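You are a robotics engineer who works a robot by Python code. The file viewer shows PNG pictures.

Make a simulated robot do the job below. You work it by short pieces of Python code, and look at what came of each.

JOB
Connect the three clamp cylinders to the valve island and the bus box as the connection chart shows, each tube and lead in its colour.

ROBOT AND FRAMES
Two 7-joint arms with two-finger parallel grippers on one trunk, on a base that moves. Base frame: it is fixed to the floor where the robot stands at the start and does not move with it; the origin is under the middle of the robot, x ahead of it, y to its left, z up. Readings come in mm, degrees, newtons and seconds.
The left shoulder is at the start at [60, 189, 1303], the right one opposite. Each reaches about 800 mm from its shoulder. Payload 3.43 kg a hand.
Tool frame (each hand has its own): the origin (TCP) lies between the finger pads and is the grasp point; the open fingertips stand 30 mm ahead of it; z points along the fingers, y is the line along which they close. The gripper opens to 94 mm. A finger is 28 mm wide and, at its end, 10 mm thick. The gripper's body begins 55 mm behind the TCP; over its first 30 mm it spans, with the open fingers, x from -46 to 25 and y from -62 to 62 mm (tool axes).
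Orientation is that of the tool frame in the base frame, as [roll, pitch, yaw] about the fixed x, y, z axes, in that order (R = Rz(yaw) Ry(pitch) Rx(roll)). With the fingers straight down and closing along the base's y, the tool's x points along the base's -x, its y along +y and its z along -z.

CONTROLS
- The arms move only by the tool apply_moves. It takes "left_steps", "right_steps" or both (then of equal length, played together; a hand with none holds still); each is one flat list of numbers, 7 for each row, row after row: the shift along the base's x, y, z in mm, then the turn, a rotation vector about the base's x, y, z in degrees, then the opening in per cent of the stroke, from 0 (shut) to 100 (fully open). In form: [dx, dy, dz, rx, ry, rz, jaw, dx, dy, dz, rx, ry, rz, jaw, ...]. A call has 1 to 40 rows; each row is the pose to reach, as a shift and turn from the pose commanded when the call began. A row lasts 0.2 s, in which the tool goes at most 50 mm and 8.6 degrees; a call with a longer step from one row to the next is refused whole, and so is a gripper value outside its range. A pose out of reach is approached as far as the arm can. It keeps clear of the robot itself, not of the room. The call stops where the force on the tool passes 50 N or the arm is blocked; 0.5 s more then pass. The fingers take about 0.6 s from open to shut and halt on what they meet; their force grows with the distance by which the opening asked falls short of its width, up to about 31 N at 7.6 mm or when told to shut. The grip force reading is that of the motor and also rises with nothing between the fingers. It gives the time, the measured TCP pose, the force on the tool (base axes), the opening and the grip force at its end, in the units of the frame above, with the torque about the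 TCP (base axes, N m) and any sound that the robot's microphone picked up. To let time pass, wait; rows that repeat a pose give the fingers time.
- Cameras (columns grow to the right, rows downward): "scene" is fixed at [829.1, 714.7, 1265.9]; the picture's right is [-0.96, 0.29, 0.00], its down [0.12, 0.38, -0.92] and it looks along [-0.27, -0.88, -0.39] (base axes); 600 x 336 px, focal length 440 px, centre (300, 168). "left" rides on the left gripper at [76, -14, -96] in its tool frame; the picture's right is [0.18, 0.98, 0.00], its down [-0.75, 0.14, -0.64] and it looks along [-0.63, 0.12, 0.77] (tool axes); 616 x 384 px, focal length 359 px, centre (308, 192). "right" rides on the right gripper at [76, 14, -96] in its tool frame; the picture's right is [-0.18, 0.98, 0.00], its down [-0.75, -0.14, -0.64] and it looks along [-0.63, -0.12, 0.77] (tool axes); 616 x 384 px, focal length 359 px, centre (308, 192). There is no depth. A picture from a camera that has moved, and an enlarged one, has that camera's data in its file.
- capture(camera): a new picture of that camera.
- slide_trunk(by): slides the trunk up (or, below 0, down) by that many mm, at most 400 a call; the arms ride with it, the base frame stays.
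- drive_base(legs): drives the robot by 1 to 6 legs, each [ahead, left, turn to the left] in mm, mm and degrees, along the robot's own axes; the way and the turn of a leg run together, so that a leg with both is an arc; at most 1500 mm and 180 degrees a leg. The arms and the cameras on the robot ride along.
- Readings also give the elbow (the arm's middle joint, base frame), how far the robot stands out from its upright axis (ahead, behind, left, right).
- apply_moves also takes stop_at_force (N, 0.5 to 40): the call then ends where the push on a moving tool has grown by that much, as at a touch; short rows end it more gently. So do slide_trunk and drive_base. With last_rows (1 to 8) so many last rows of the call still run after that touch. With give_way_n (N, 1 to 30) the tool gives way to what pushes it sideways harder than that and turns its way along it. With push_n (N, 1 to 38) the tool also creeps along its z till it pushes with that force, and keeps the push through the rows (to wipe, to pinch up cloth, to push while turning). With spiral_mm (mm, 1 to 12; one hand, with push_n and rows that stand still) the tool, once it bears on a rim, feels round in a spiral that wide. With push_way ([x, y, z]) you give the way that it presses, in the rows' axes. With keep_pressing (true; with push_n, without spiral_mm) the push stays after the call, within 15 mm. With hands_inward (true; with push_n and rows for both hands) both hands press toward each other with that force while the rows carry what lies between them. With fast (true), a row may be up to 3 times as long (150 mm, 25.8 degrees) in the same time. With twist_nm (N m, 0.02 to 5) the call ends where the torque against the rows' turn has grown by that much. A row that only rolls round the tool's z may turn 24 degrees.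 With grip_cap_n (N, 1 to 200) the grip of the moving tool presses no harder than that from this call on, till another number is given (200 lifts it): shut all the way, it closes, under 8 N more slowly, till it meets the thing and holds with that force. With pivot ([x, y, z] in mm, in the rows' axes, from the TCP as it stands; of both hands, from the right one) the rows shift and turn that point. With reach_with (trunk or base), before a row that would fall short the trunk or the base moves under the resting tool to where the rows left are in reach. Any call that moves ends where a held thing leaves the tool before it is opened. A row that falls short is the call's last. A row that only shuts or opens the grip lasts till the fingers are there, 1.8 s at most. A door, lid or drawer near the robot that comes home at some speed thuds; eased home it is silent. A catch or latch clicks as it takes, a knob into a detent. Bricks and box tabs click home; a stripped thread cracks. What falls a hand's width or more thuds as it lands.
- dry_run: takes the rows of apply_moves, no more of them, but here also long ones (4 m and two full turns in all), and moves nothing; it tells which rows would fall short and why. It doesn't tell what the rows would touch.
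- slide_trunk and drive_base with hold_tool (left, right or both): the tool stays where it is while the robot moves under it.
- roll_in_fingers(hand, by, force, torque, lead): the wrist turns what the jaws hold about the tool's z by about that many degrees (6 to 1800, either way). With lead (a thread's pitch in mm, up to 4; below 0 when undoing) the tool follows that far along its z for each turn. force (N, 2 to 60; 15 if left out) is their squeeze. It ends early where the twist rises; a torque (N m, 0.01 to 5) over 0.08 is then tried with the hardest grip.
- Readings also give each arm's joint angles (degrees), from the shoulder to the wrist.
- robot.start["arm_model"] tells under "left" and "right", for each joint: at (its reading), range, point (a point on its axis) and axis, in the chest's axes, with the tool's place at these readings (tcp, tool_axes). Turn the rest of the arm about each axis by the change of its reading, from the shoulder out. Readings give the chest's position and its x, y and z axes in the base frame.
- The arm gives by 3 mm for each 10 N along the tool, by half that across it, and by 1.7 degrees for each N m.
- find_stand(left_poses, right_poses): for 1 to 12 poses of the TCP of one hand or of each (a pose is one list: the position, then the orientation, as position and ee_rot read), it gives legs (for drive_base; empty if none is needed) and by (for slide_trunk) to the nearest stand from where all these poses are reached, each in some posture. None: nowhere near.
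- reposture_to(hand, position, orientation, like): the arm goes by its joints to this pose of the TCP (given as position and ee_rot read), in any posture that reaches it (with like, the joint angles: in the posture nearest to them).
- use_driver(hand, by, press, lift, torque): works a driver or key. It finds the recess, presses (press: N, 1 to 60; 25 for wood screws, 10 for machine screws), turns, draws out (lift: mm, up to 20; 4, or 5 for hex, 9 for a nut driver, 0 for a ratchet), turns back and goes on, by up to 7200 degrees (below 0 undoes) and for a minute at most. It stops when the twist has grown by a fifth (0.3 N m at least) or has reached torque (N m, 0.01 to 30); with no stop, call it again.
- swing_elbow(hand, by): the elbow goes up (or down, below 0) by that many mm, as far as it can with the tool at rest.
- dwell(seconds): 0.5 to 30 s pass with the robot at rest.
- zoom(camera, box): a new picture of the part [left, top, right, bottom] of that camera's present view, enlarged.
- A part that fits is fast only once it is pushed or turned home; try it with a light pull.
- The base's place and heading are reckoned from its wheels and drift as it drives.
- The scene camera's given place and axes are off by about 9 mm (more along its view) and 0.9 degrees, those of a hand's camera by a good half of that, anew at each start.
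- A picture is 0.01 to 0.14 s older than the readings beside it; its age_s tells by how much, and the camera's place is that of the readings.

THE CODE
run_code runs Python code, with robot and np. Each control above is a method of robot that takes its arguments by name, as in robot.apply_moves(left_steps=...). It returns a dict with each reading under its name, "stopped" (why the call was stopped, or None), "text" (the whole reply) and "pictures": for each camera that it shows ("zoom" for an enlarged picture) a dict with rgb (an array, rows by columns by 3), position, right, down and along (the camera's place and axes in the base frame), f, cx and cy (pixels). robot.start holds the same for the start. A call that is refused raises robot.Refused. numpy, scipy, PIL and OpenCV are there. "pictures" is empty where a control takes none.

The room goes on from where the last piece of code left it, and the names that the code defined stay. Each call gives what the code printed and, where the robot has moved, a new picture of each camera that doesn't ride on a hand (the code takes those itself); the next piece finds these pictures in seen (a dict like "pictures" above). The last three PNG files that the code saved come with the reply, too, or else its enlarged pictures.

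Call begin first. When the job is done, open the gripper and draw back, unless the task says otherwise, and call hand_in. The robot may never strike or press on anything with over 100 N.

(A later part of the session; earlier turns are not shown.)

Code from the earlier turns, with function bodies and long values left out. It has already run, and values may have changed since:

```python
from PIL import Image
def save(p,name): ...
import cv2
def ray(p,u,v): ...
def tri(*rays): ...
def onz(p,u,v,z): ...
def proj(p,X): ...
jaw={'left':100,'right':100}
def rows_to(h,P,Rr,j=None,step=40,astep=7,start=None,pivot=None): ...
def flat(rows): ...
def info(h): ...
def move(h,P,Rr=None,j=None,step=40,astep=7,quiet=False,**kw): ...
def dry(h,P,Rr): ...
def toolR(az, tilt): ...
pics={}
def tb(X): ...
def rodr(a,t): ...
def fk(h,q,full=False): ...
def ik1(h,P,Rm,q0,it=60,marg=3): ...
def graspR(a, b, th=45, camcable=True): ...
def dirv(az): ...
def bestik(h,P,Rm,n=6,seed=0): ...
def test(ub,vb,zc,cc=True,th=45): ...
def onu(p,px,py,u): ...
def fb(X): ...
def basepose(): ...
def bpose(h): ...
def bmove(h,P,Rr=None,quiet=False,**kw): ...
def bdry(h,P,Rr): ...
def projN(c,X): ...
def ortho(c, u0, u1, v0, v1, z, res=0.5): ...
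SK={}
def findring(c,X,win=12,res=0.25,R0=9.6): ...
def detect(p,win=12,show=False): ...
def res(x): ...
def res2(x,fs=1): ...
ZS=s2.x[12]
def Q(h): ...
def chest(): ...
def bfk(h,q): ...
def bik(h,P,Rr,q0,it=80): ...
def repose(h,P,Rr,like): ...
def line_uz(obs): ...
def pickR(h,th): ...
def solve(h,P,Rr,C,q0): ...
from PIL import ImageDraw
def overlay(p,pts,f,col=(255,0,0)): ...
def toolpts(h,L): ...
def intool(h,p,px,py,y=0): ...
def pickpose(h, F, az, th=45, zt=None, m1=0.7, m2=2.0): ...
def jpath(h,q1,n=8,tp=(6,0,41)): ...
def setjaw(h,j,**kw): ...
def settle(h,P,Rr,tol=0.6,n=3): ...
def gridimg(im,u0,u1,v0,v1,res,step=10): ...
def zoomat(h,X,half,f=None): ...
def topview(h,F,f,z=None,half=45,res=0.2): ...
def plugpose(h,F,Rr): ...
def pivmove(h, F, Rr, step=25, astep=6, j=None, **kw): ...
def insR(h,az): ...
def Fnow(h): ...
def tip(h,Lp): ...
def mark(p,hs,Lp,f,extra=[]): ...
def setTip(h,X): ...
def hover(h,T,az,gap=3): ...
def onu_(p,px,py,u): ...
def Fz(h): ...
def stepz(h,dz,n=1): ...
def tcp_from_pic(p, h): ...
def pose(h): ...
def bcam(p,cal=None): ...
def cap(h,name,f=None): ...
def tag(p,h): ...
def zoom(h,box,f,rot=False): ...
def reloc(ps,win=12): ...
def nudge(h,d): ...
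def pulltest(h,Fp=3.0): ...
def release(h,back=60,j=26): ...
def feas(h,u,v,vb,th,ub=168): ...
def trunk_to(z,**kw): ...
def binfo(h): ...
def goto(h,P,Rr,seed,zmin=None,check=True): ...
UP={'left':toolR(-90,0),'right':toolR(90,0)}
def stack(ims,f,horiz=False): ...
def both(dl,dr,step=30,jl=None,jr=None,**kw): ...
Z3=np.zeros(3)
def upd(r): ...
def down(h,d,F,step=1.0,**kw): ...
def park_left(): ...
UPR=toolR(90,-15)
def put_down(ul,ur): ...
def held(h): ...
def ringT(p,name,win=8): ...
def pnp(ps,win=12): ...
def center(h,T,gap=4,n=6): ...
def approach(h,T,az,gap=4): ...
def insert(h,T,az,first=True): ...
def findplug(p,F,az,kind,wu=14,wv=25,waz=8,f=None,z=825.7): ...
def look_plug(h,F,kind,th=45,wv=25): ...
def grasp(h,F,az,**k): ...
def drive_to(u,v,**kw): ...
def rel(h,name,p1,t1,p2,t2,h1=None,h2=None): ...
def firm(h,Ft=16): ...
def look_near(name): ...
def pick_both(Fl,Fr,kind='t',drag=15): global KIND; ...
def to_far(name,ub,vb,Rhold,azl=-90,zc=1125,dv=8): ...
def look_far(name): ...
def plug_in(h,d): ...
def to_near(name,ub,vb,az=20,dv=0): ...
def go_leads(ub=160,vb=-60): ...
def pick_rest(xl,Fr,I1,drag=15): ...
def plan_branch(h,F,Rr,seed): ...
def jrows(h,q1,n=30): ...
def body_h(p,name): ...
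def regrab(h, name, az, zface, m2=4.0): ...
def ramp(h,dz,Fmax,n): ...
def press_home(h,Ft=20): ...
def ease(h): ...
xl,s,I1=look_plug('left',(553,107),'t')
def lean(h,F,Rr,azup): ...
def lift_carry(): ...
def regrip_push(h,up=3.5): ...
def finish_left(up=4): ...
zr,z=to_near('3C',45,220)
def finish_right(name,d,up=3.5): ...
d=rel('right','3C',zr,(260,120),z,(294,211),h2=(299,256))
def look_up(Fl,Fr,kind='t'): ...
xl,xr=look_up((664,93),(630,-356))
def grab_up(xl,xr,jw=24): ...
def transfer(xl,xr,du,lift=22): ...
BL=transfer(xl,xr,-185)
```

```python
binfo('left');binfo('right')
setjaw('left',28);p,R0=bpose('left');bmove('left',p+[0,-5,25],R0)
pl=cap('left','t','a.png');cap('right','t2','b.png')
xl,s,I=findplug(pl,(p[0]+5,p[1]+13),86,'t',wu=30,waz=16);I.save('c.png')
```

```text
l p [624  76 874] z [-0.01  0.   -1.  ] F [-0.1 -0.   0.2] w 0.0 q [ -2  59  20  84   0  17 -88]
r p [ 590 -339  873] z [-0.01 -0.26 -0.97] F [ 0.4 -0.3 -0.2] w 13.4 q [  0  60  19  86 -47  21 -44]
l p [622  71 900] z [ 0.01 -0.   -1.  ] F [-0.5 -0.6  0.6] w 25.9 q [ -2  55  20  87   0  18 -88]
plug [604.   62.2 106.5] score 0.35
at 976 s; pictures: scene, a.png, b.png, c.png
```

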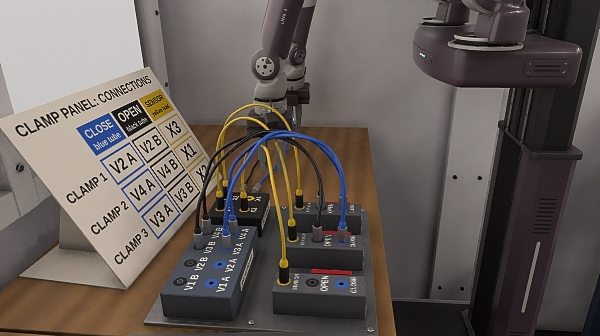

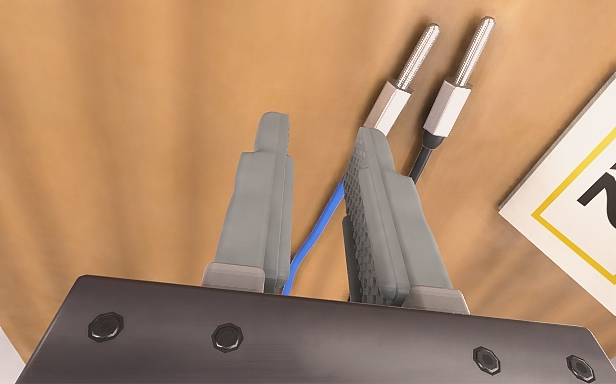

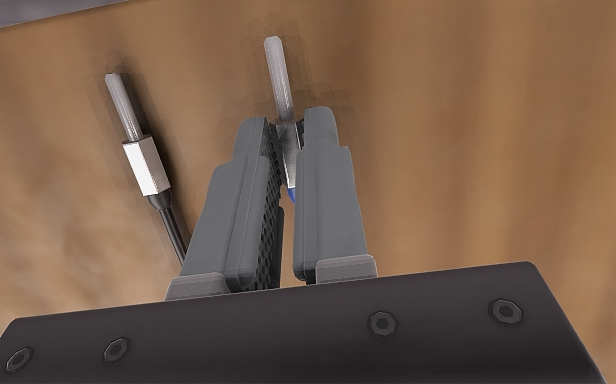

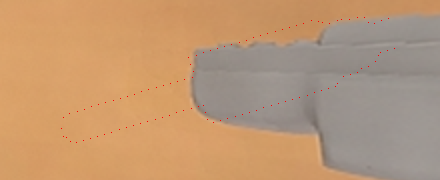

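```python
p,R0=bpose('right');bmove('right',p+[-110,0,-8],R0,step=15)
bmove('left',[630,45,915],UP['left'])
pl=cap('left','t','a.png');b=(540,720,-20,140)
gridimg(ortho(bcam(pl),*b,826,0.4),*b,0.4,20).save('b.png')
```

```text
r p [ 477 -339  868] z [-0.01 -0.26 -0.97] F [-0.8  0.1  0.2] w 13.4 q [  1  35  59  84 -84  15  -7]
l p [629  47 915] z [ 0. -0. -1.] F [ 0.4 -0.4  0.6] w 25.9 q [ -6  54  18  86   0  21 -81]
at 979 s; pictures: scene, a.png, b.png
```

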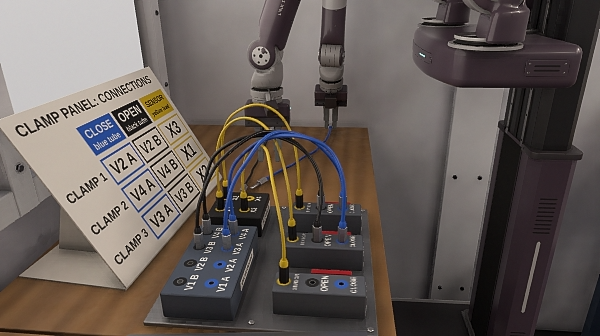

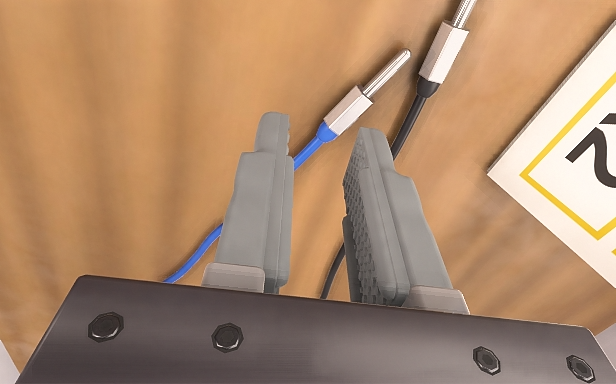

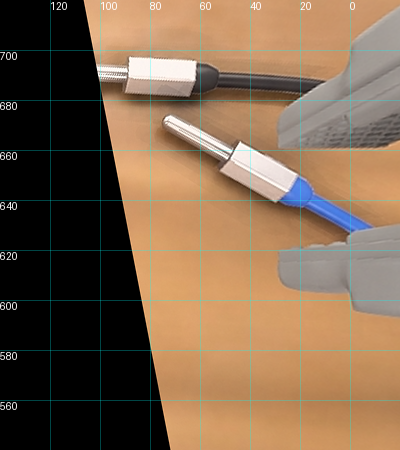

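```python
def touch(h,Fmin=2.0,n=14):
    upd(robot.apply_moves(**{h+'_steps':flat([[0,0,-1.2*(i+1),0,0,0,jaw[h]] for i in range(n)])},stop_at_force=4))
    for i in range(3):
        if Fz(h)>Fmin:break
        nudge(h,[0,0,-0.9])
    zt=toolpts(h,[[-14,0,30],[14,0,30]])[:,2].min();print(h,'tip z',round(zt,1),'Fz',Fz(h));assert zt<822.5
def grab1(h,x,jw=26):
    setjaw(h,jw);tl,bk=(0,13) if h=='left' else (-15,21)
    P=np.r_[x[:2]-dirv(x[2])[:2]*bk,851.5 if h=='left' else 853.5];Rr=toolR(x[2]+180,tl)
    bmove(h,P+[0,0,22],Rr,quiet=True);r=bmove(h,P+[0,0,6],Rr,step=4,stop_at_force=4,quiet=True)
    touch(h);setjaw(h,0);upd(robot.dwell(seconds=0.5));binfo(h);held(h)
def lay(h):
    upd(robot.apply_moves(**{h+'_steps':flat([[0,0,-2*(i+1),0,0,0,jaw[h]] for i in range(12)])},stop_at_force=3));binfo(h)
xl,s,I=findplug(pl,(658,49),60,'t',wu=6,wv=6);I.save('c.png');assert s>0.45
grab1('left',xl)
p,R0=bpose('left');bmove('left',p+[-3,-3,14],R0,step=7)
bmove('left',[560,55,865],toolR(255,0),step=15,astep=3);held('left')
p,R0=bpose('right');bmove('right',[442,-339,868],R0,step=15);held('right')
bmove('left',[474,76,865],toolR(266,0),step=15,astep=3);held('left')
lay('left');lay('right');both(Z3,Z3,jl=28,jr=28);both([0,0,45],[0,0,45],step=20)
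BL=((475,89),(440,-360))
xl,xr=look_up((689,80),(658,-355))
```

```text
plug [658.6  49.   59.8] score 0.67
left tip z 820.1 Fz 3.0
l p [653  39 850] z [-0.   -0.01 -1.  ] F [ 1.1 -0.2  2.9] w 13.6 q [  -6   68   16   73    1   23 -111]
l p [650  36 862] z [-0. -0. -1.] F [-0.1  0.5  0. ] w 13.6 q [  -6   65   17   75    1   23 -110]
l p [559  56 864] z [ 0. -0. -1.] F [ 0.8  0.2 -0.2] w 13.6 q [ -6  53  27  94   2   6 -97]
r p [ 441 -339  867] z [-0.01 -0.26 -0.97] F [-0.8  0.2  0.5] w 13.4 q [  2  26  73  81 -92  15   0]
l p [473  76 865] z [ 0. -0. -1.] F [-1.   0.8 -1.1] w 13.6 q [ -5  31  53  99  -4  -3 -82]
l p [474  77 851] z [-0.   -0.01 -1.  ] F [ 0.1  1.2 -0.2] w 13.6 q [ -4  34  54  97  -4  -4 -82]
r p [ 442 -341  853] z [-0.01 -0.26 -0.97] F [-0.4 -0.2  0. ] w 13.4 q [  2  24  71  84 -90  15  -1]
l p [692  66 889] z [ 0.01  0.   -1.  ] F [ 0.2 -0.2 -0.7] w 26.6 q [ -2  69  10  69   0  31 -84]
r p [ 660 -331  895] z [ 0.   -0.26 -0.97] F [ 0.3  0.8 -0.4] w 26.5 q [ -2  69   9  73 -30  31 -66]
plug [689.3  86.4  86.4] score 0.55
plug [ 660.1 -361.9  -91.8] score 0.58
at 1002 s; pictures: scene, c.png, a.png, b.png
```

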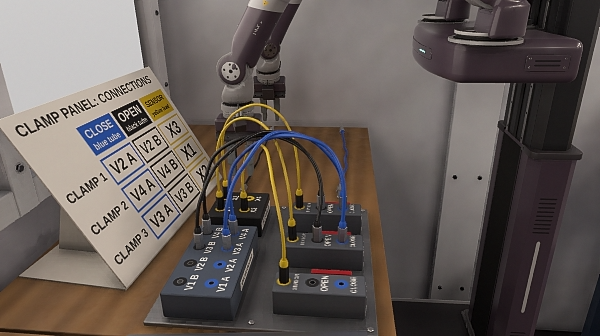

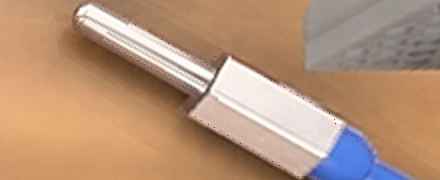

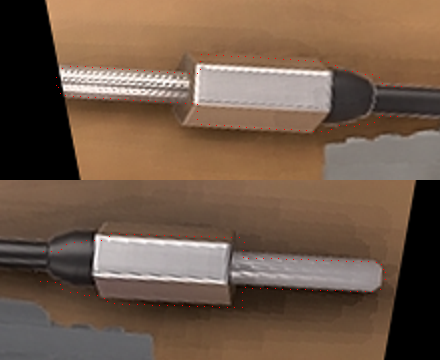

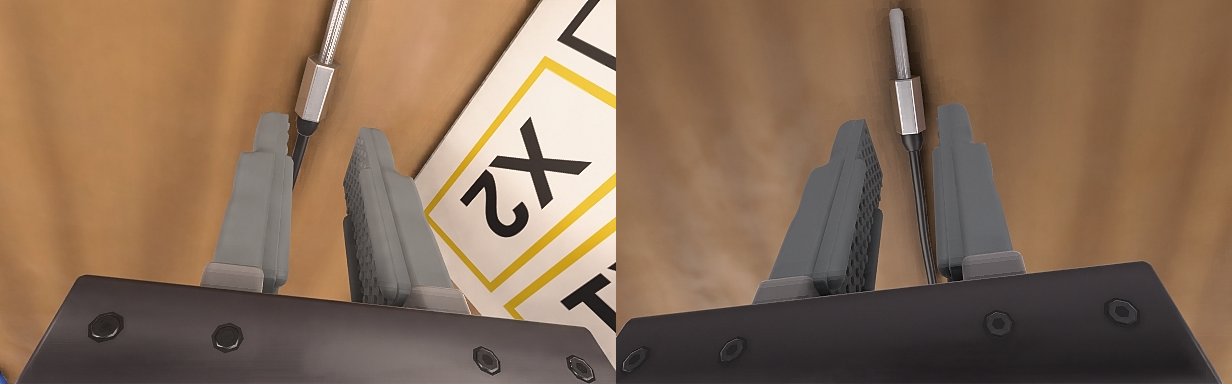

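```python
xl[1]=88.5
grab1('left',xl);grab1('right',xr)
both([0,-2,14],[0,1,14],step=7)
both([-160,0,0],[-160,0,0],step=15);held('left');held('right')
lay('left');lay('right');both(Z3,Z3,jl=28,jr=28);both([0,0,70],[0,0,110],step=25)
bmove('right',[505,-310,970],UP['right'])
KIND='t'
xl,s,I1=look_plug('left',(529,87),'t');I1.save('c.png');assert s>0.45
pick_rest(xl,(500,-361),I1)
lift_carry()
```

```text
left tip z 819.3 Fz 3.0
l p [688  77 850] z [-0. -0. -1.] F [ 0.2 -0.8  3.2] w 13.5 q [ -1  75  11  65   0  29 -90]
right tip z 819.9 Fz 2.8
r p [ 661 -340  853] z [-0.01 -0.26 -0.97] F [-0.4 -0.4  3.8] w 13.9 q [  0  77   9  66 -30  31 -66]
STOPPED: stopped in row 11 (left hand): the held thing left the tool; the commanded pose is now the measured one
Traceback (most recent call last):
  File "code109", line 5, in <module>
    both([-160,0,0],[-160,0,0],step=15);held('left');held('right')
                                        ~~~~^^^^^^^^
  File "code63", line 26, in held
    w=state['r'][h+'_gripper_width'];assert w>10,(h,'lost',w)
                                            ^^^^
AssertionError: ('left', 'lost', 0.0)
at 1020 s; pictures: scene
```

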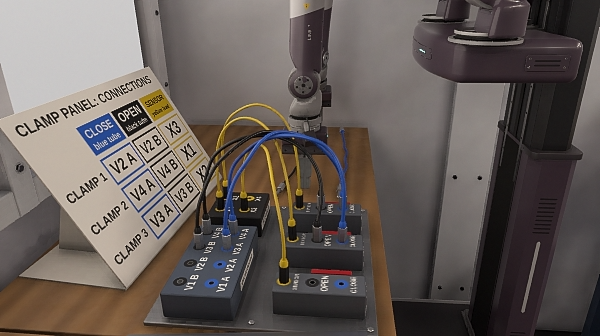

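```python
binfo('left');binfo('right')
setjaw('left',28);p,R0=bpose('left');bmove('left',[p[0]+15,45,915],UP['left'])
pl=cap('left','t','a.png');b=(450,650,-20,140)
gridimg(ortho(bcam(pl),*b,826,0.4),*b,0.4,20).save('b.png')
```

```text
l p [550  75 863] z [-0. -0. -1.] F [ 0.2  0.9 -0.2] w 0.0 q [ -3  54  30  94   5   3 -92]
r p [ 525 -340  866] z [-0.01 -0.26 -0.97] F [-0.4 -0.1 -0.8] w 13.8 q [  1  47  44  83 -71  16 -23]
l p [564  46 916] z [ 0.01 -0.   -1.  ] F [-0.1 -0.4  0.5] w 25.9 q [ -8  47  26  98   0   8 -79]
at 1022 s; pictures: scene, a.png, b.png
```

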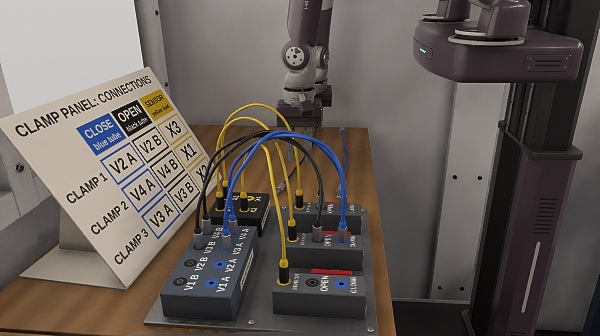

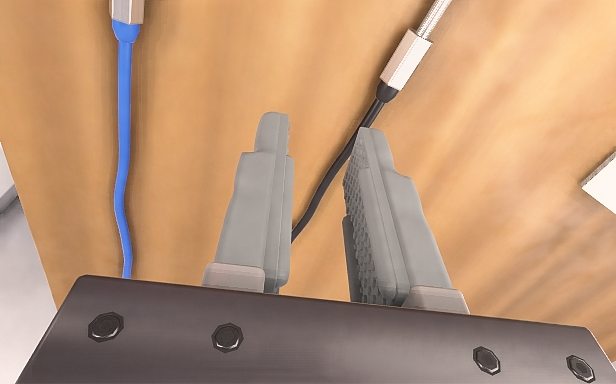

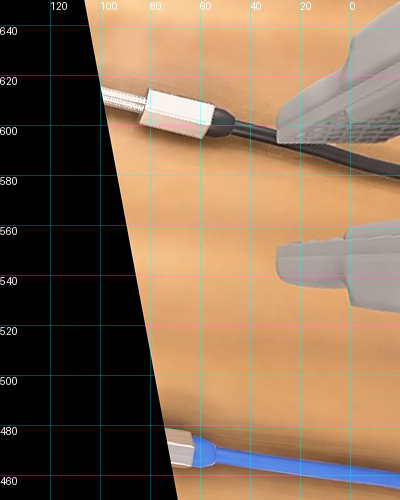

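```python
lay('right');p,R0=bpose('right');Fr=(p[0]-1,p[1]-21);setjaw('right',28);bmove('right',p+[0,0,70],R0,step=25,quiet=True)
bmove('right',[520,-310,970],UP['right'])
def look_plug(h,F,kind,th=45,wv=25,az=None,waz=12):
    if az is None: az=86 if h=='left' else -94
    if jaw[h]!=28: setjaw(h,28)
    P,Rr=pickpose(h,F,az,th);P=P-dirv(az)*28+[0,0,45]
    goto(h,P,Rr,[-25,60,30,85,-55,45,-5],845)
    p=zoomat(h,[F[0],F[1],826],58)
    x,s,I=findplug(p,F,az,kind,wv=wv,waz=waz);return x,s,I
KIND='t'
xl,s,I1=look_plug('left',(607,83),'t',az=77);I1.save('c.png');assert s>0.45
pick_rest(xl,Fr,I1)
```

```text
r p [ 523 -341  853] z [-0.01 -0.26 -0.97] F [-0.7  0.4  0. ] w 13.8 q [  0  49  46  80 -72  16 -22]
r p [ 518 -311  970] z [ 0.  0. -1.] F [-0.3  0.3  0.3] w 26.4 q [  5  50  -2 124   0   7 -99]
path min [539.  35. 856.] max [599.  52. 880.]
l p [592  23 895] z [ 0.16  0.69 -0.71] F [ 0.1 -0.4 -0.9] w 25.9 q [-30  72  14  79 -56  52 -19]
plug [610.5  83.2  75.6] score 0.58
corner z 819.6 Fz 2.1
l p [601  48 850] z [ 0.18  0.69 -0.71] F [-0.4 -1.9  2.5] w 13.7 q [-27  78  15  73 -63  50 -17]
FT [ 8.26 -1.21 42.66] [ 0.71 -0.    0.71]
l p [612  55 912] z [ 0.01  0.   -1.  ] F [-0.3 -0.1 -0.6] w 13.7 q [ -5  61   7  98   0  14 -81]
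path min [ 484. -309.  871.] max [ 526. -285.  936.]
r p [ 527 -285  894] z [-0.06 -0.71 -0.7 ] F [-0.5  0.6  0.3] w 26.4 q [-23  62  24  87 -60  48  -9]
plug [ 521.5 -347.7 -106.6] score 0.72
corner z 820.4 Fz 2.8
r p [ 531 -317  851] z [-0.2  -0.68 -0.71] F [-0.4  0.9  3.2] w 13.5 q [-16  73  20  76 -53  51 -12]
FT [ 5.38 -0.88 39.79] [0.71 0.   0.71]
at 1048 s; pictures: scene, c.png
```

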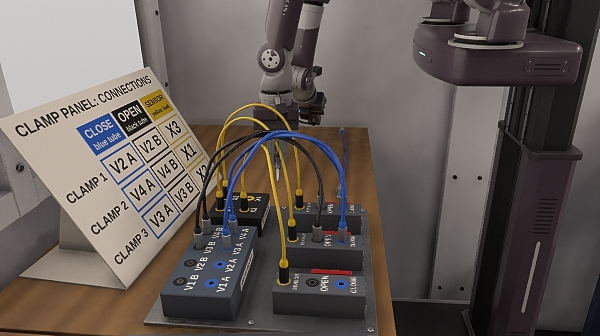

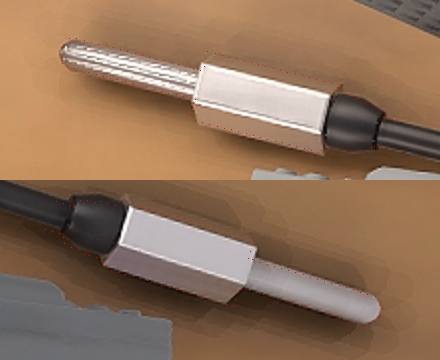

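```python
lift_carry()
zl,zr=to_far('V2B',150,420,(528,420),dv=10)
```

```text
r p [ 523 -252  940] z [ 0. -0. -1.] F [-0.6 -1.1  0.1] w 13.5 q [ -5  53   2 120   0   5 -88]
l p [524   5 969] z [ 0.  0. -1.] F [-0.  -0.2  0.8] w 13.7 q [-16  51  -6 127  -1   7 -69]
l p [523   5 969] z [ 0.  0. -1.] F [-0.7 -0.5 -0.2] w 13.7 q [-16  51  -6 128  -1   7 -69]
l p [535  11 974] z [ 0.43 -0.16 -0.89] F [ 0.7  0.4 -0.4] w 13.7 q [-13  45   7 139  -2 -38 -71]
l p [528  18 973] z [ 0.2  -0.5  -0.84] F [ 0.  -0.5 -1.3] w 13.7 q [  5  50   1 135 -60 -35 -35]
l p [540  13 979] z [ 0.   -0.42 -0.91] F [ 1.1  0.  -0.1] w 13.7 q [  1  53  -8 129 -99 -25  13]
r p [ 522 -252  939] z [ 0. -0. -1.] F [-0.3  0.7 -0.5] w 13.5 q [ -5  54  -2 123   0   5 -88]
r p [ 522 -252  971] z [ 0.46  0.01 -0.89] F [ 0.2 -0.1 -0.9] w 13.5 q [ -5  39  17 134   0 -38 -89]
r p [ 509 -251  970] z [ 0.49  0.42 -0.77] F [ 0.2 -0.9 -0.5] w 13.5 q [ 15  45  15 134 -47 -49 -35]
r p [ 516 -249  970] z [ 0.29  0.41 -0.87] F [-0.4 -0.5  0.4] w 13.5 q [ 11  46   6 132 -64 -31  -7]
[ 540.97    1.81 1105.11] [ 522.6  -236.54 1102.23]
l p [ 540   14 1172] z [ 0.   -0.42 -0.91] F [ 0.3  0.  -0.8] w 13.7 q [   1   49  -11  132 -107  -26   22]
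r p [ 515 -250 1163] z [ 0.28  0.41 -0.87] F [-0.8 -0.3 -2.3] w 13.5 q [ 11  43   2 136 -69 -30  -1]
base [157.2 420.9  -3.8] [441.0, 250.0, 253.0, 305.0] 1407.5
l p [ 698  483 1162] z [ 0.   -0.71 -0.7 ] F [ 0.1 -0.6 -0.4] w 13.7 q [   6   71  -16   94 -118  -54   39]
r p [ 509  409 1157] z [ 0.64  0.3  -0.71] F [ 0.3 -1.1 -0.1] w 13.5 q [-38  39  20 138   7 -62   3]
l p [ 713  460 1162] z [ 0.   -0.7  -0.71] F [ 0.4  0.1 -0.2] w 13.7 q [   3   70  -13   89 -120  -54   44]
l p [714 461 958] z [-0.   -0.7  -0.71] F [-1.2  0.  -0.2] w 13.7 q [   3   86  -13   77 -116  -52   39]
pnp ['V1B', 'V2B'] [  6.95 -34.81  -3.61  -0.09] rms 0.12
l p [720 444 948] z [ 0.   -0.71 -0.7 ] F [ 0.2  0.7 -0.7] w 13.7 q [   2   89  -13   73 -116  -52   41]
tip marks [334.54 135.83] [312.36 133.9 ]
at 1082 s; pictures: scene, a.png, b.png
```

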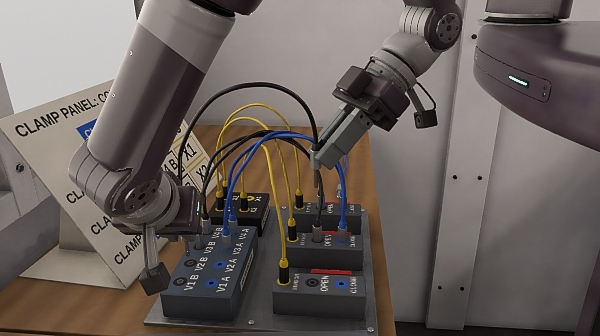

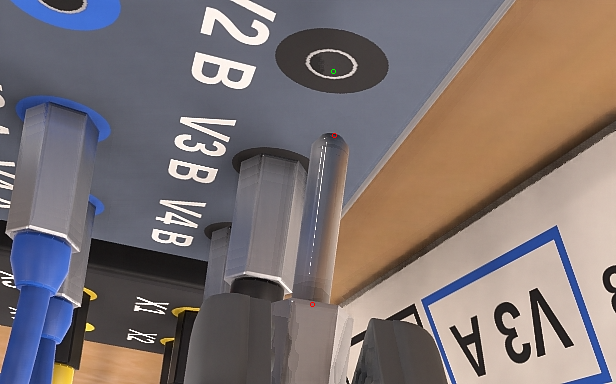

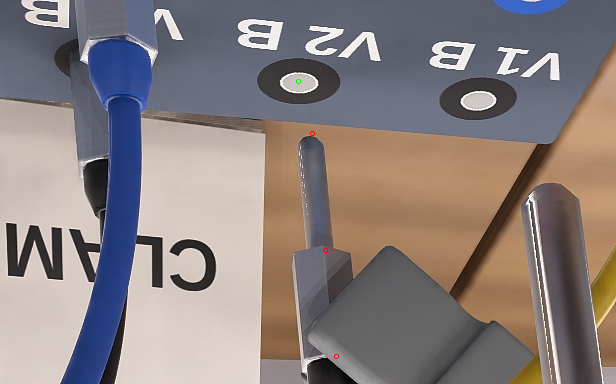

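```python
def finish_left(up=4):
    if up: regrip_push('left',up)
    press_home('left',19)
    save(zoomat('left',Fnow('left')+[0,0,10],30),'c.png')
    ease('left');release('left')
    F=Fnow('left');pivmove('left',[max(F[0],680),F[1]+30,1000],toolR(-90,45));pivmove('left',[max(F[0],680),max(F[1]+40,520),1100],toolR(-90,45))
    ub,vb,_=basepose()
    goto('left',[ub+260,vb+340,1160],toolR(-20,0),[35,30,30,100,0,15,-55],1080)
d=rel('left','V2B',zl,(331,131),zr,(309,135))
ok=plug_in('left',d);assert ok
finish_left(0)
zr,z=to_near('1O',65,420,az=15)
```

```text
holes px [[331.6, 62.8], [299.0, 81.9]] hole-tip [ -1.35  -1.17 -12.45] model [ -1.38  -2.06 -12.15] 0.7 0.7
stop face above top 9.6 F [-0.1  0.6 -0.6] w 13.7
>> heard: snap
end face above top -2.0 F [-3.7  1.4 14.2] w 13.7
press [(903.7, 17.3), (903.6, 16.2), (903.5, 19.3)]
eased 4.7
l p [719 485 945] z [-0.   -0.71 -0.71] F [0.3 0.2 0.8] w 24.7 q [   6   88  -11   72 -119  -54   39]
l p [ 720  516 1034] z [-0.   -0.71 -0.71] F [-0.2 -0.4 -0.6] w 24.7 q [  10   74  -12   83 -124  -58   42]
l p [ 717  543 1138] z [-0.   -0.71 -0.71] F [-0.6 -0.1 -0.5] w 24.7 q [  13   61  -13   88 -129  -65   50]
path min [ 417.  521. 1114.] max [ 800.  839. 1183.]
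l p [ 417  761 1158] z [-0.  0. -1.] F [-0.9 -0.  -1.1] w 24.7 q [ 43  10   0 143   0  28 -59]
base [ 73.2 418.9  -3.7] [468.0, 258.0, 408.0, 277.0] 1280.7
r p [ 493  456 1042] z [ 0.68  0.18 -0.71] F [-0.1  0.1  0.5] w 13.5 q [-43  46   6 127  24 -45   0]
r p [492 458 973] z [ 0.68  0.18 -0.71] F [-0.3  0.5 -1. ] w 13.5 q [-43  58  10 118  23 -51   3]
pnp ['V2A'] [  9.26 -35.45  -3.61  -0.  ] rms 0.08
r p [515 455 944] z [ 0.68  0.18 -0.71] F [-0.7 -0.4 -1.4] w 13.5 q [-41  64  10 111  21 -50   2]
pnp ['1O', 'V2A'] [  5.82 -35.24  -3.96   1.39] rms 0.61
tip marks [260.8  130.99] [287.46 211.69]
at 1111 s; pictures: scene, c.png, b.png, a.png
```

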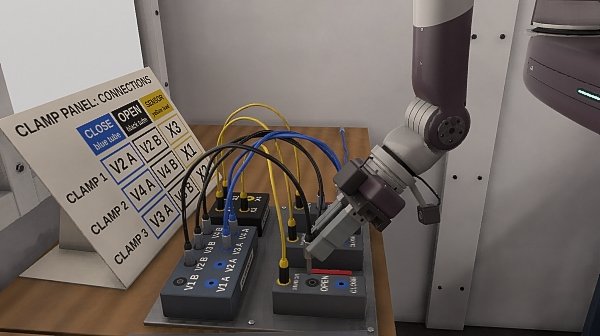

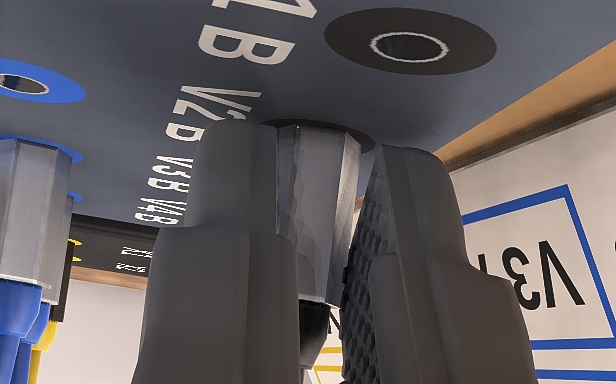

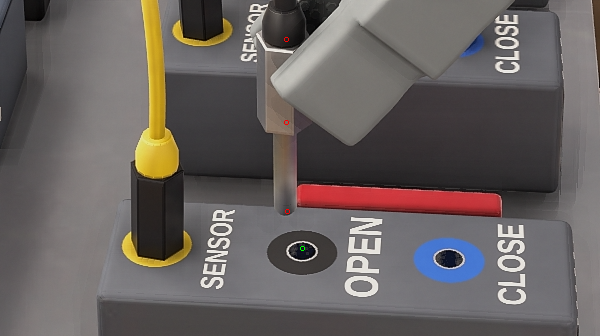

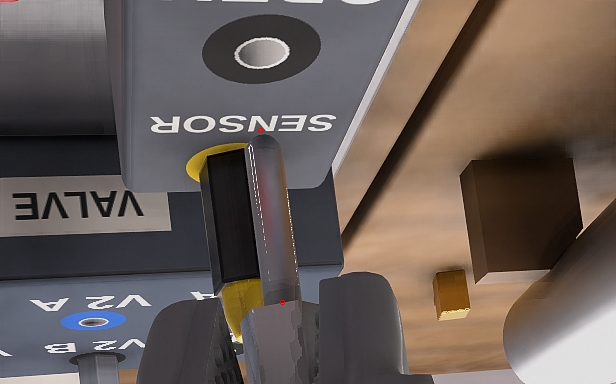

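```python
d=rel('right','1O',zr,(263,134),z,(285,215))
finish_right('1O',d,4)
go_leads(150,-70)
KIND='t'
xl,s,I1=look_plug('left',(475,84),'t');I1.save('c.png')
```

```text
holes px [[261.8, 51.4], [302.1, 252.3]] hole-tip [ -4.57   0.87 -11.66] model [ -3.99   1.2  -11.3 ] 0.4 0.4
stop face above top 11.5 F [-0.1 -0.3 -0.9] w 13.5
>> heard: snap
stop face above top 0.6 F [-0.1 -2.9  2.1] w 13.5
r p [511 458 904] z [ 0.69  0.18 -0.7 ] F [ 0.6 -1.1  0.5] w 13.6 q [-41  70  11 105  21 -52   3]
press [(904.2, 7.9), (903.9, 13.2), (903.7, 17.5)]
eased 3.0
r p [469 448 945] z [ 0.68  0.18 -0.71] F [0.4 0.6 0.8] w 24.2 q [-45  61  15 117  22 -57   7]
path min [ 457.  199. 1111.] max [ 516.  454. 1145.]
r p [ 503  199 1179] z [ 0. -0. -1.] F [-1.2  0.5  0.9] w 24.2 q [  1  38   7 110   0  25 -94]
path min [ 334.  579. 1145.] max [ 504.  760. 1255.]
l p [ 503  578 1179] z [-0.01  0.   -1.  ] F [-0.6  0.5  0.2] w 24.7 q [ -1  36   2 118   0  24 -85]
base [ 84.  -13.3  -4.2] [493.0, 257.0, 291.0, 296.0] 1389.4
base [130.7 -74.9  -4.4] [495.0, 261.0, 285.0, 302.0] 1390.1
l p [ 563   78 1040] z [-0.01  0.   -1.  ] F [-0.9 -0.6 -0.4] w 24.7 q [ -1  36   2 118   0  24 -85]
r p [ 558 -303 1040] z [-0. -0. -1.] F [-0.1 -0.   1.1] w 24.2 q [  1  38   3 112   0  27 -94]
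path min [472.  47. 871.] max [ 562.   81. 1006.]
l p [469  22 898] z [ 0.04  0.71 -0.71] F [ 1.3 -0.1  0.2] w 26.7 q [-38  58  27  92 -50  47  -3]
plug [474.9  84.9  81.6] score 0.57
at 1149 s; pictures: scene, a.png, c.png
```

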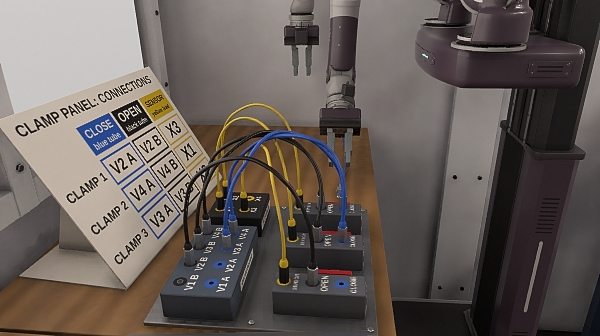

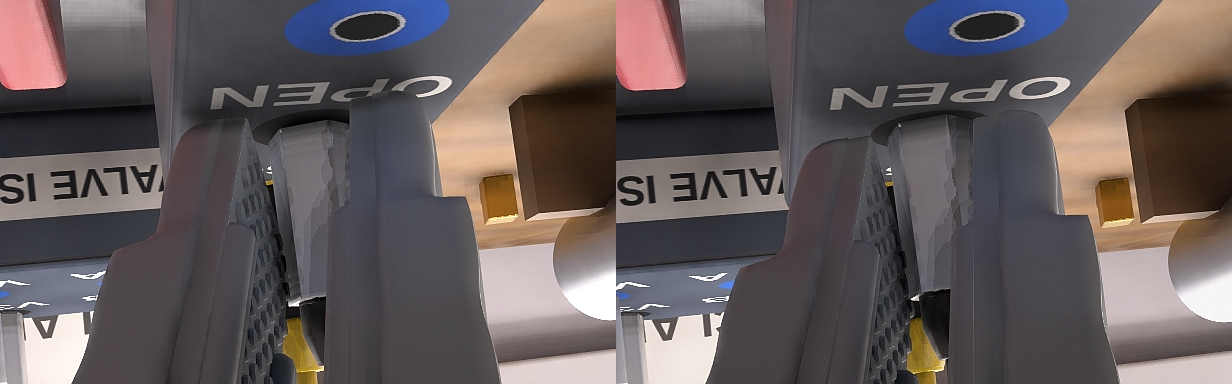

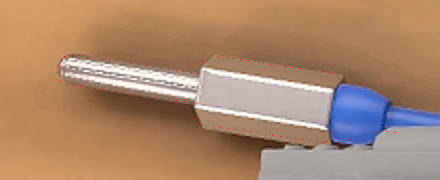

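```python
pick_rest(xl,(436,-364),I1)
lift_carry()
zl,zr=to_far('V2A',118,470,(497,470),dv=36)
```

```text
corner z 819.9 Fz 2.4
l p [471  52 852] z [ 0.11  0.69 -0.71] F [0.3 0.5 2.4] w 13.6 q [-36  63  32  88 -63  43   5]
FT [ 6.31 -2.06 40.61] [ 0.71 -0.01  0.71]
l p [474  60 908] z [-0.    0.01 -1.  ] F [0.3 0.7 0. ] w 13.6 q [ -6  29  50 101 -86   0   7]
path min [ 439. -313.  871.] max [ 557. -288. 1006.]
r p [ 441 -287  896] z [-0.05 -0.71 -0.7 ] F [ 0.1  0.5 -0.1] w 26.6 q [-28  52  28 105 -66  43   6]
plug [ 434.2 -351.9  -95.1] score 0.7
corner z 820.5 Fz 2.6
r p [ 436 -319  851] z [-0.06 -0.7  -0.71] F [0.5 0.9 2.8] w 12.9 q [-23  58  32  99 -76  42  12]
FT [ 6.61 -1.7  40.81] [0.71 0.   0.7 ]
r p [ 493 -247  940] z [ 0.  0. -1.] F [-1.2 -0.7  0.3] w 12.9 q [ -8  52 -10 133   0   5 -86]
l p [516  11 964] z [ 0. -0. -1.] F [ 1.3 -0.4 -0.4] w 13.6 q [-13  33  22 114   0  11 -72]
l p [515  11 964] z [ 0. -0. -1.] F [-0.7  0.4  1.2] w 13.6 q [-13  33  22 114   0  11 -72]
l p [527  14 972] z [ 0.44 -0.14 -0.89] F [-0.   1.1 -0.5] w 13.6 q [-12  26  34 124  -1 -32 -73]
l p [521  22 971] z [ 0.2  -0.49 -0.85] F [-0.4 -0.2  0.7] w 13.6 q [  7  37  19 126 -67 -33 -29]
l p [529  20 975] z [ 0.   -0.42 -0.91] F [ 0.1 -0.9  0.4] w 13.6 q [   3   45    2  125 -104  -26   16]
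r p [ 492 -246  941] z [ 0.  0. -1.] F [-0.4 -0.2 -0.7] w 12.9 q [ -8  43  10 121   1   5 -88]
r p [ 510 -249  970] z [ 0.46  0.02 -0.89] F [0.2 0.5 0. ] w 12.9 q [ -8  30  24 131   0 -33 -87]
r p [ 501 -245  970] z [ 0.49  0.42 -0.76] F [ 0.3 -0.5 -0.4] w 12.9 q [ 12  38  22 132 -47 -48 -31]
r p [ 507 -245  974] z [ 0.29  0.41 -0.87] F [ 0.  -0.9  0.7] w 12.9 q [  8  40  10 131 -67 -30  -1]
[ 529.69    7.3  1119.39] [ 516.5  -231.82 1120.66]
l p [ 529   20 1166] z [ 0.   -0.42 -0.91] F [ 0.8  0.1 -0.2] w 13.6 q [   4   45   -1  128 -107  -26   19]
r p [ 508 -244 1163] z [ 0.29  0.41 -0.87] F [-0.8 -0.7 -0.4] w 12.9 q [  8  40   8 132 -67 -30   0]
base [120.9 458.6  -3.7] [439.0, 262.0, 264.0, 290.0] 1410.7
l p [ 659  484 1160] z [-0.   -0.7  -0.71] F [ 0.3  0.4 -0.4] w 13.6 q [   2   67   -8   92 -115  -51   39]
r p [ 476  461 1158] z [ 0.64  0.31 -0.7 ] F [-0.3  0.1  0.5] w 12.9 q [-40  39  25 132   9 -62   4]
l p [ 672  484 1157] z [ 0.   -0.71 -0.7 ] F [ 0.2 -0.7 -0.3] w 13.6 q [   2   69   -9   88 -115  -52   41]
l p [674 482 954] z [ 0.   -0.71 -0.7 ] F [-0.2  0.   0.2] w 13.6 q [   1   82   -7   77 -113  -50   37]
pnp ['V1B', 'V2A'] [  5.74 -42.56  -3.07   1.26] rms 1.24
l p [671 438 946] z [-0.   -0.71 -0.7 ] F [0.1 0.5 0.2] w 13.6 q [  -4   83   -6   75 -110  -48   39]
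tip marks [332.55 151.64] [304.78 131.48]
at 1205 s; pictures: scene, c.png, a.png, b.png
```

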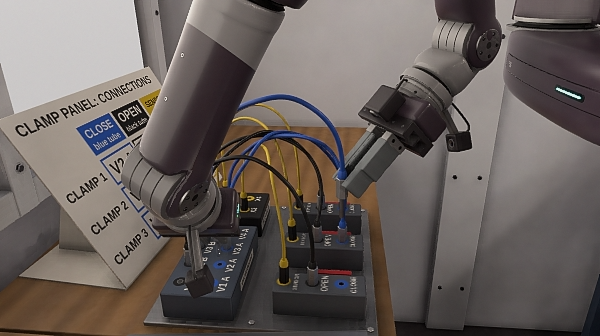

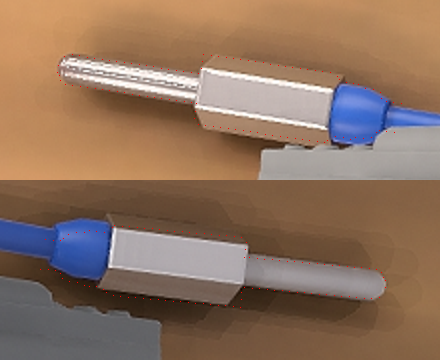

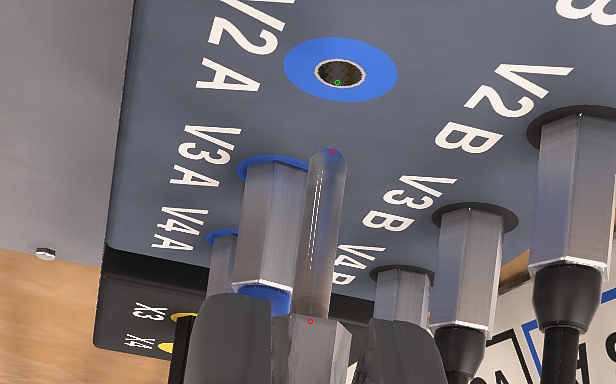

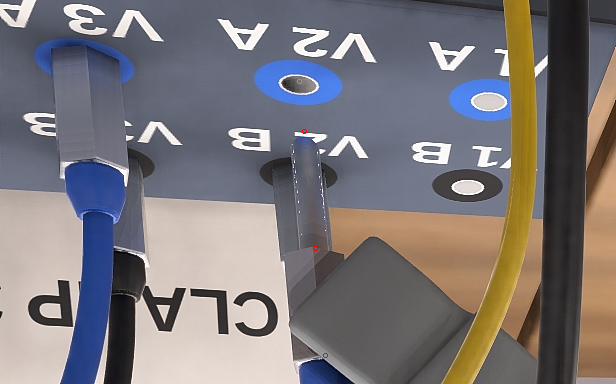

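```python
d=rel('left','V2A',zl,(328,147),zr,(304,135))
ok=plug_in('left',d);assert ok
finish_left(3)
zr,z=to_near('1C',40,420,az=15,dv=8)
```

```text
holes px [[340.2, 71.6], [298.8, 83.1]] hole-tip [  0.36   0.   -13.22] model [ -0.69  -0.18 -12.02] 0.9 0.9
stop face above top 10.2 F [-0.3 -0.5  0.1] w 13.6
>> heard: snap
end face above top -2.2 F [-2.6 -2.1 12.2] w 13.6
l p [671 439 904] z [-0.01 -0.71 -0.7 ] F [-0.5 -0.7  0.3] w 13.5 q [  -4   90   -6   67 -110  -48   39]
press [(904.2, 6.9), (904.0, 13.8), (904.0, 16.7), (903.9, 21.4)]
eased 1.3
l p [671 481 948] z [-0.   -0.7  -0.71] F [ 0.3  0.3 -0.5] w 24.6 q [   1   82   -5   75 -113  -50   37]
l p [ 682  513 1034] z [ 0.   -0.71 -0.71] F [ 0.3  0.3 -0.9] w 24.6 q [   5   70   -6   82 -120  -54   42]
l p [ 678  544 1134] z [ 0.01 -0.71 -0.7 ] F [ 0.2 -0.4 -0.3] w 24.6 q [   9   57   -8   89 -126  -61   49]
path min [ 381.  521. 1110.] max [ 760.  869. 1175.]
l p [ 380  799 1158] z [-0. -0. -1.] F [-0.4 -0.8  0.3] w 24.6 q [ 43   2  14 136   0  28 -59]
base [ 52.  413.8  -3.2] [457.0, 259.0, 408.0, 279.0] 1283.1
r p [ 451  457 1031] z [ 0.69  0.18 -0.7 ] F [-0.2 -0.8 -0.4] w 12.9 q [-47  45  14 124  28 -48   2]
r p [449 459 973] z [ 0.69  0.19 -0.7 ] F [-0.1 -0.1 -0.2] w 12.9 q [-48  55  17 116  26 -53   5]
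no rings
r p [472 450 945] z [ 0.68  0.18 -0.71] F [-0.4  0.1  0.1] w 12.9 q [-43  60  16 110  23 -52   4]
pnp ['1C'] [  5.62 -39.67  -3.07  -0.  ] rms 0.05
tip marks [259.21 120.93] [300.71 194.18]
at 1238 s; pictures: scene, c.png, b.png, a.png
```

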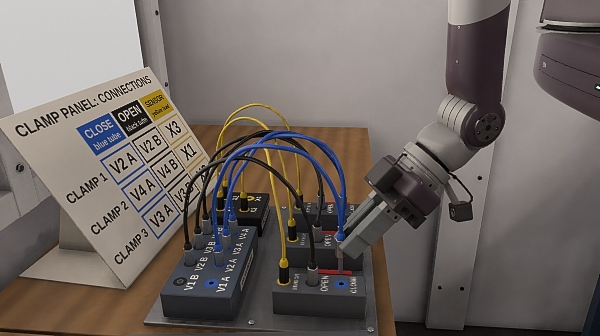

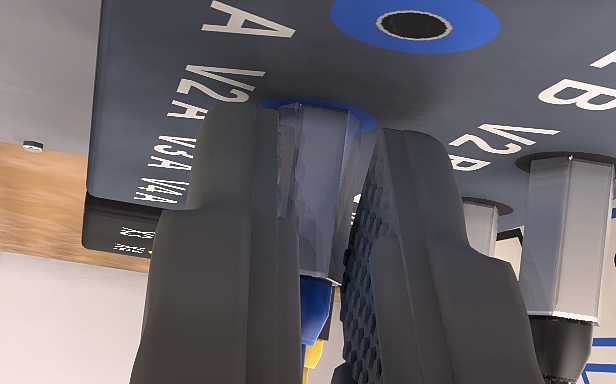

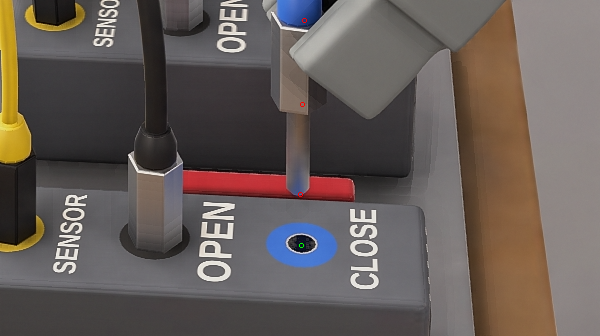

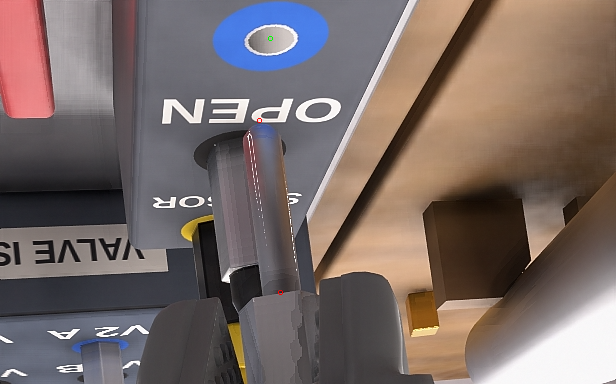

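```python
d=rel('right','1C',zr,(262,122),z,(297.5,196))
finish_right('1C',d,3.5)
zoom('scene',[170,180,390,310],'b.png');
```

```text
holes px [[271.0, 38.1], [301.6, 244.7]] hole-tip [ -1.27   3.04 -13.74] model [ -0.23   3.59 -14.07] 0.0 0.0
stop face above top 10.7 F [-0.   1.4 -0.2] w 12.9
>> heard: snap
end face above top -0.3 F [-0.  -2.5 15.6] w 12.9
r p [469 453 905] z [ 0.69  0.18 -0.7 ] F [-0.6  0.3  0.6] w 13.4 q [-44  68  18 104  23 -53   5]
press [(904.3, 7.9), (903.8, 14.4), (903.7, 16.7)]
eased 1.3
r p [430 442 948] z [ 0.68  0.18 -0.71] F [-0.6 -0.2  0.3] w 24.6 q [-48  58  21 115  25 -58   8]
at 1257 s; pictures: scene, a.png, b.png
```

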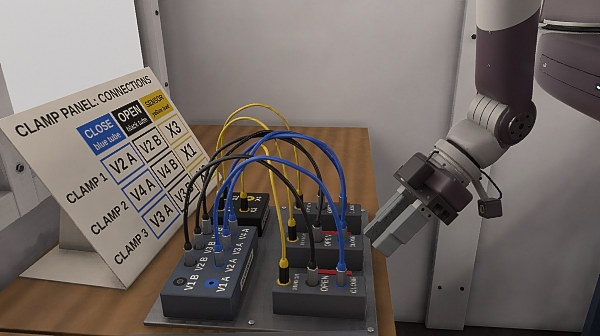

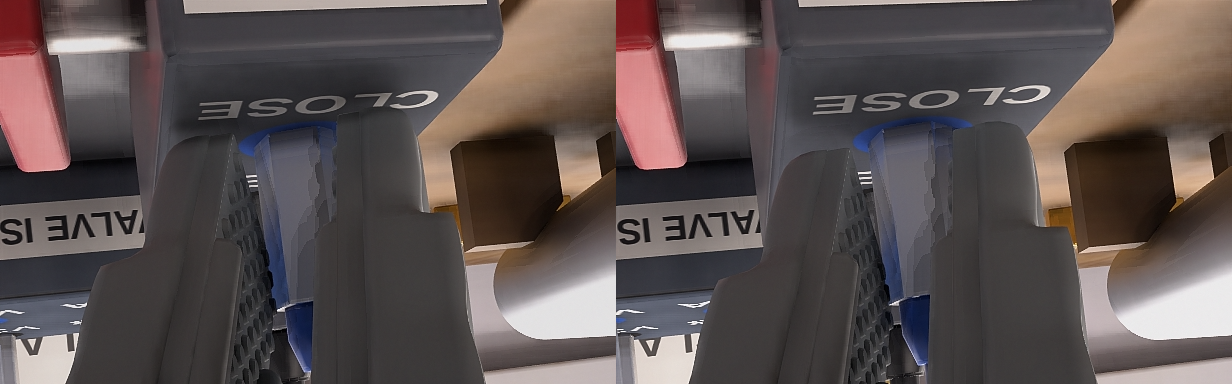

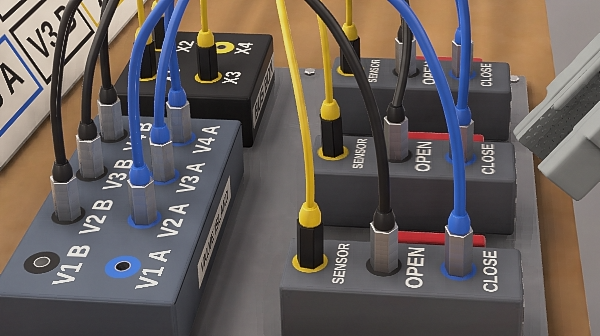

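```python
USED=['1C','1O','1S','2C','2O','2S','3C','3O','3S','V2A','V2B','V3A','V3B','V4A','V4B','X1','X2','X3']
bmove('right',[400,430,935],toolR(5,45));setjaw('right',100)
crops={}
def inspect_from(h):
    c=bcam(cap(h,'t'));o=c['position']
    for n in USED:
        X=np.r_[SK[n][:2],ZS];q=projN(c,X);dist=np.linalg.norm(X-o)
        if not(30<q[0]<586 and 20<q[1]<250):continue
        if q[1]>75 and not(205<q[0]<405):continue
        d=(X-o)[:2];Ld=np.linalg.norm(d);d/=Ld;blocked=False
        for m in USED:
            if m==n:continue
            r=SK[m][:2]-o[:2];t=r@d
            if 0<t<Ld and abs(r[0]*d[1]-r[1]*d[0])<8+8*t/Ld:blocked=True
        if blocked or (n in crops and crops[n][0]<dist):continue
        z=zoomat(h,X+[0,0,8],24);cz=bcam(z);rt=np.array([d[1],-d[0],0]);
        A,Bz=np.meshgrid(np.arange(-16,16,0.16),np.arange(24,-8,-0.16))
        px=projN(cz,X+A[...,None]*rt+Bz[...,None]*np.array([0,0,1.])).astype(np.float32)
        im=Image.fromarray(cv2.remap(z['rgb'],px[...,0]-.5,px[...,1]-.5,cv2.INTER_CUBIC));ImageDraw.Draw(im).text((3,3),'%s %d'%(n,dist),fill=(255,0,0));crops[n]=(dist,im)
for v in (430,390,330,280,230,170):
    bmove('right',[400,v,915],toolR(5,45),step=20,quiet=True);upd(robot.dwell(seconds=0.5));inspect_from('right')
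print([n for n in USED if n not in crops])
def sheet(f):
    o=Image.new('RGB',(1200,600))
    for i,n in enumerate(USED):
        if n in crops:o.paste(crops[n][1],(i%6*200,i//6*200))
    o.save(f)
sheet('a.png')
```

```text
r p [399 428 934] z [ 0.71  0.07 -0.7 ] F [-1.3  0.2 -0.2] w 24.6 q [-55  60  23 115  37 -59  15]
['1O', '1S', '2O', '2S', '3O', '3S', 'V2B', 'V3B', 'V4B', 'X1']
at 1269 s; pictures: scene, a.png
```

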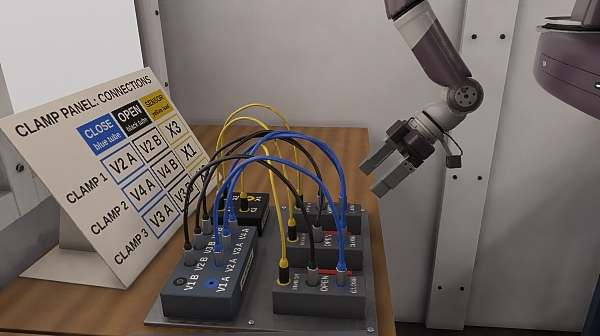

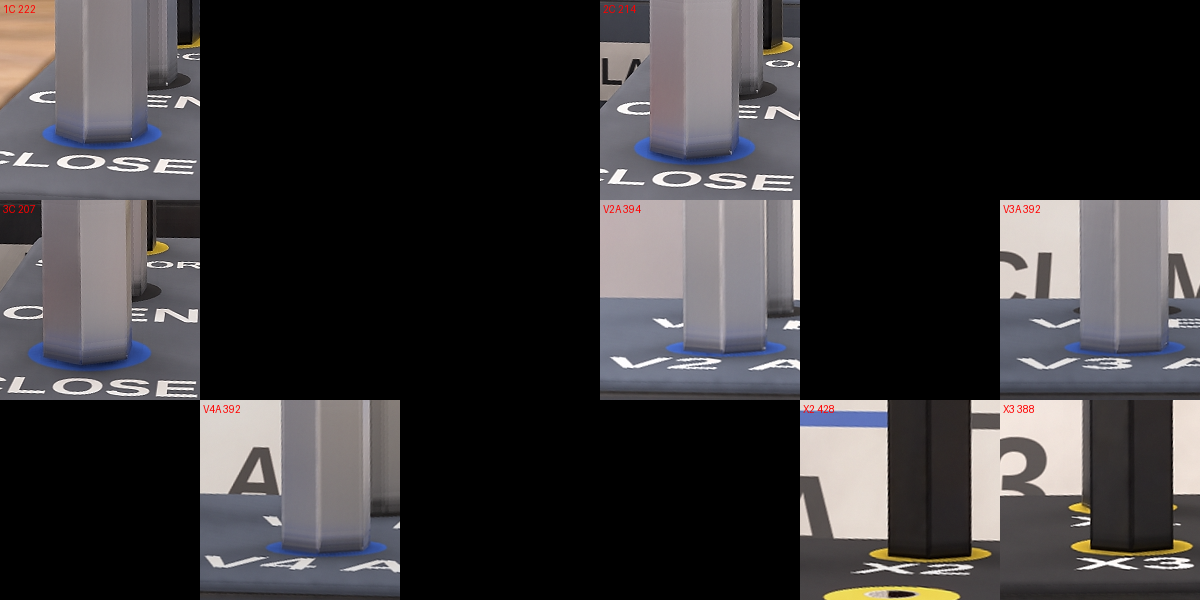

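```python
for v in (150,210,265,320,375):
    bmove('right',[385,v,915],toolR(28,45),step=20,quiet=True);upd(robot.dwell(seconds=0.5));inspect_from('right')
binfo('right');print([n for n in USED if n not in crops]);sheet('a.png')
```

```text
r p [385 374 912] z [ 0.62  0.33 -0.71] F [ 1.3 -0.4  0.2] w 93.9 q [-32  65  30 118   1 -79   0]
['V2B', 'V4B']
at 1278 s; pictures: scene, a.png
```

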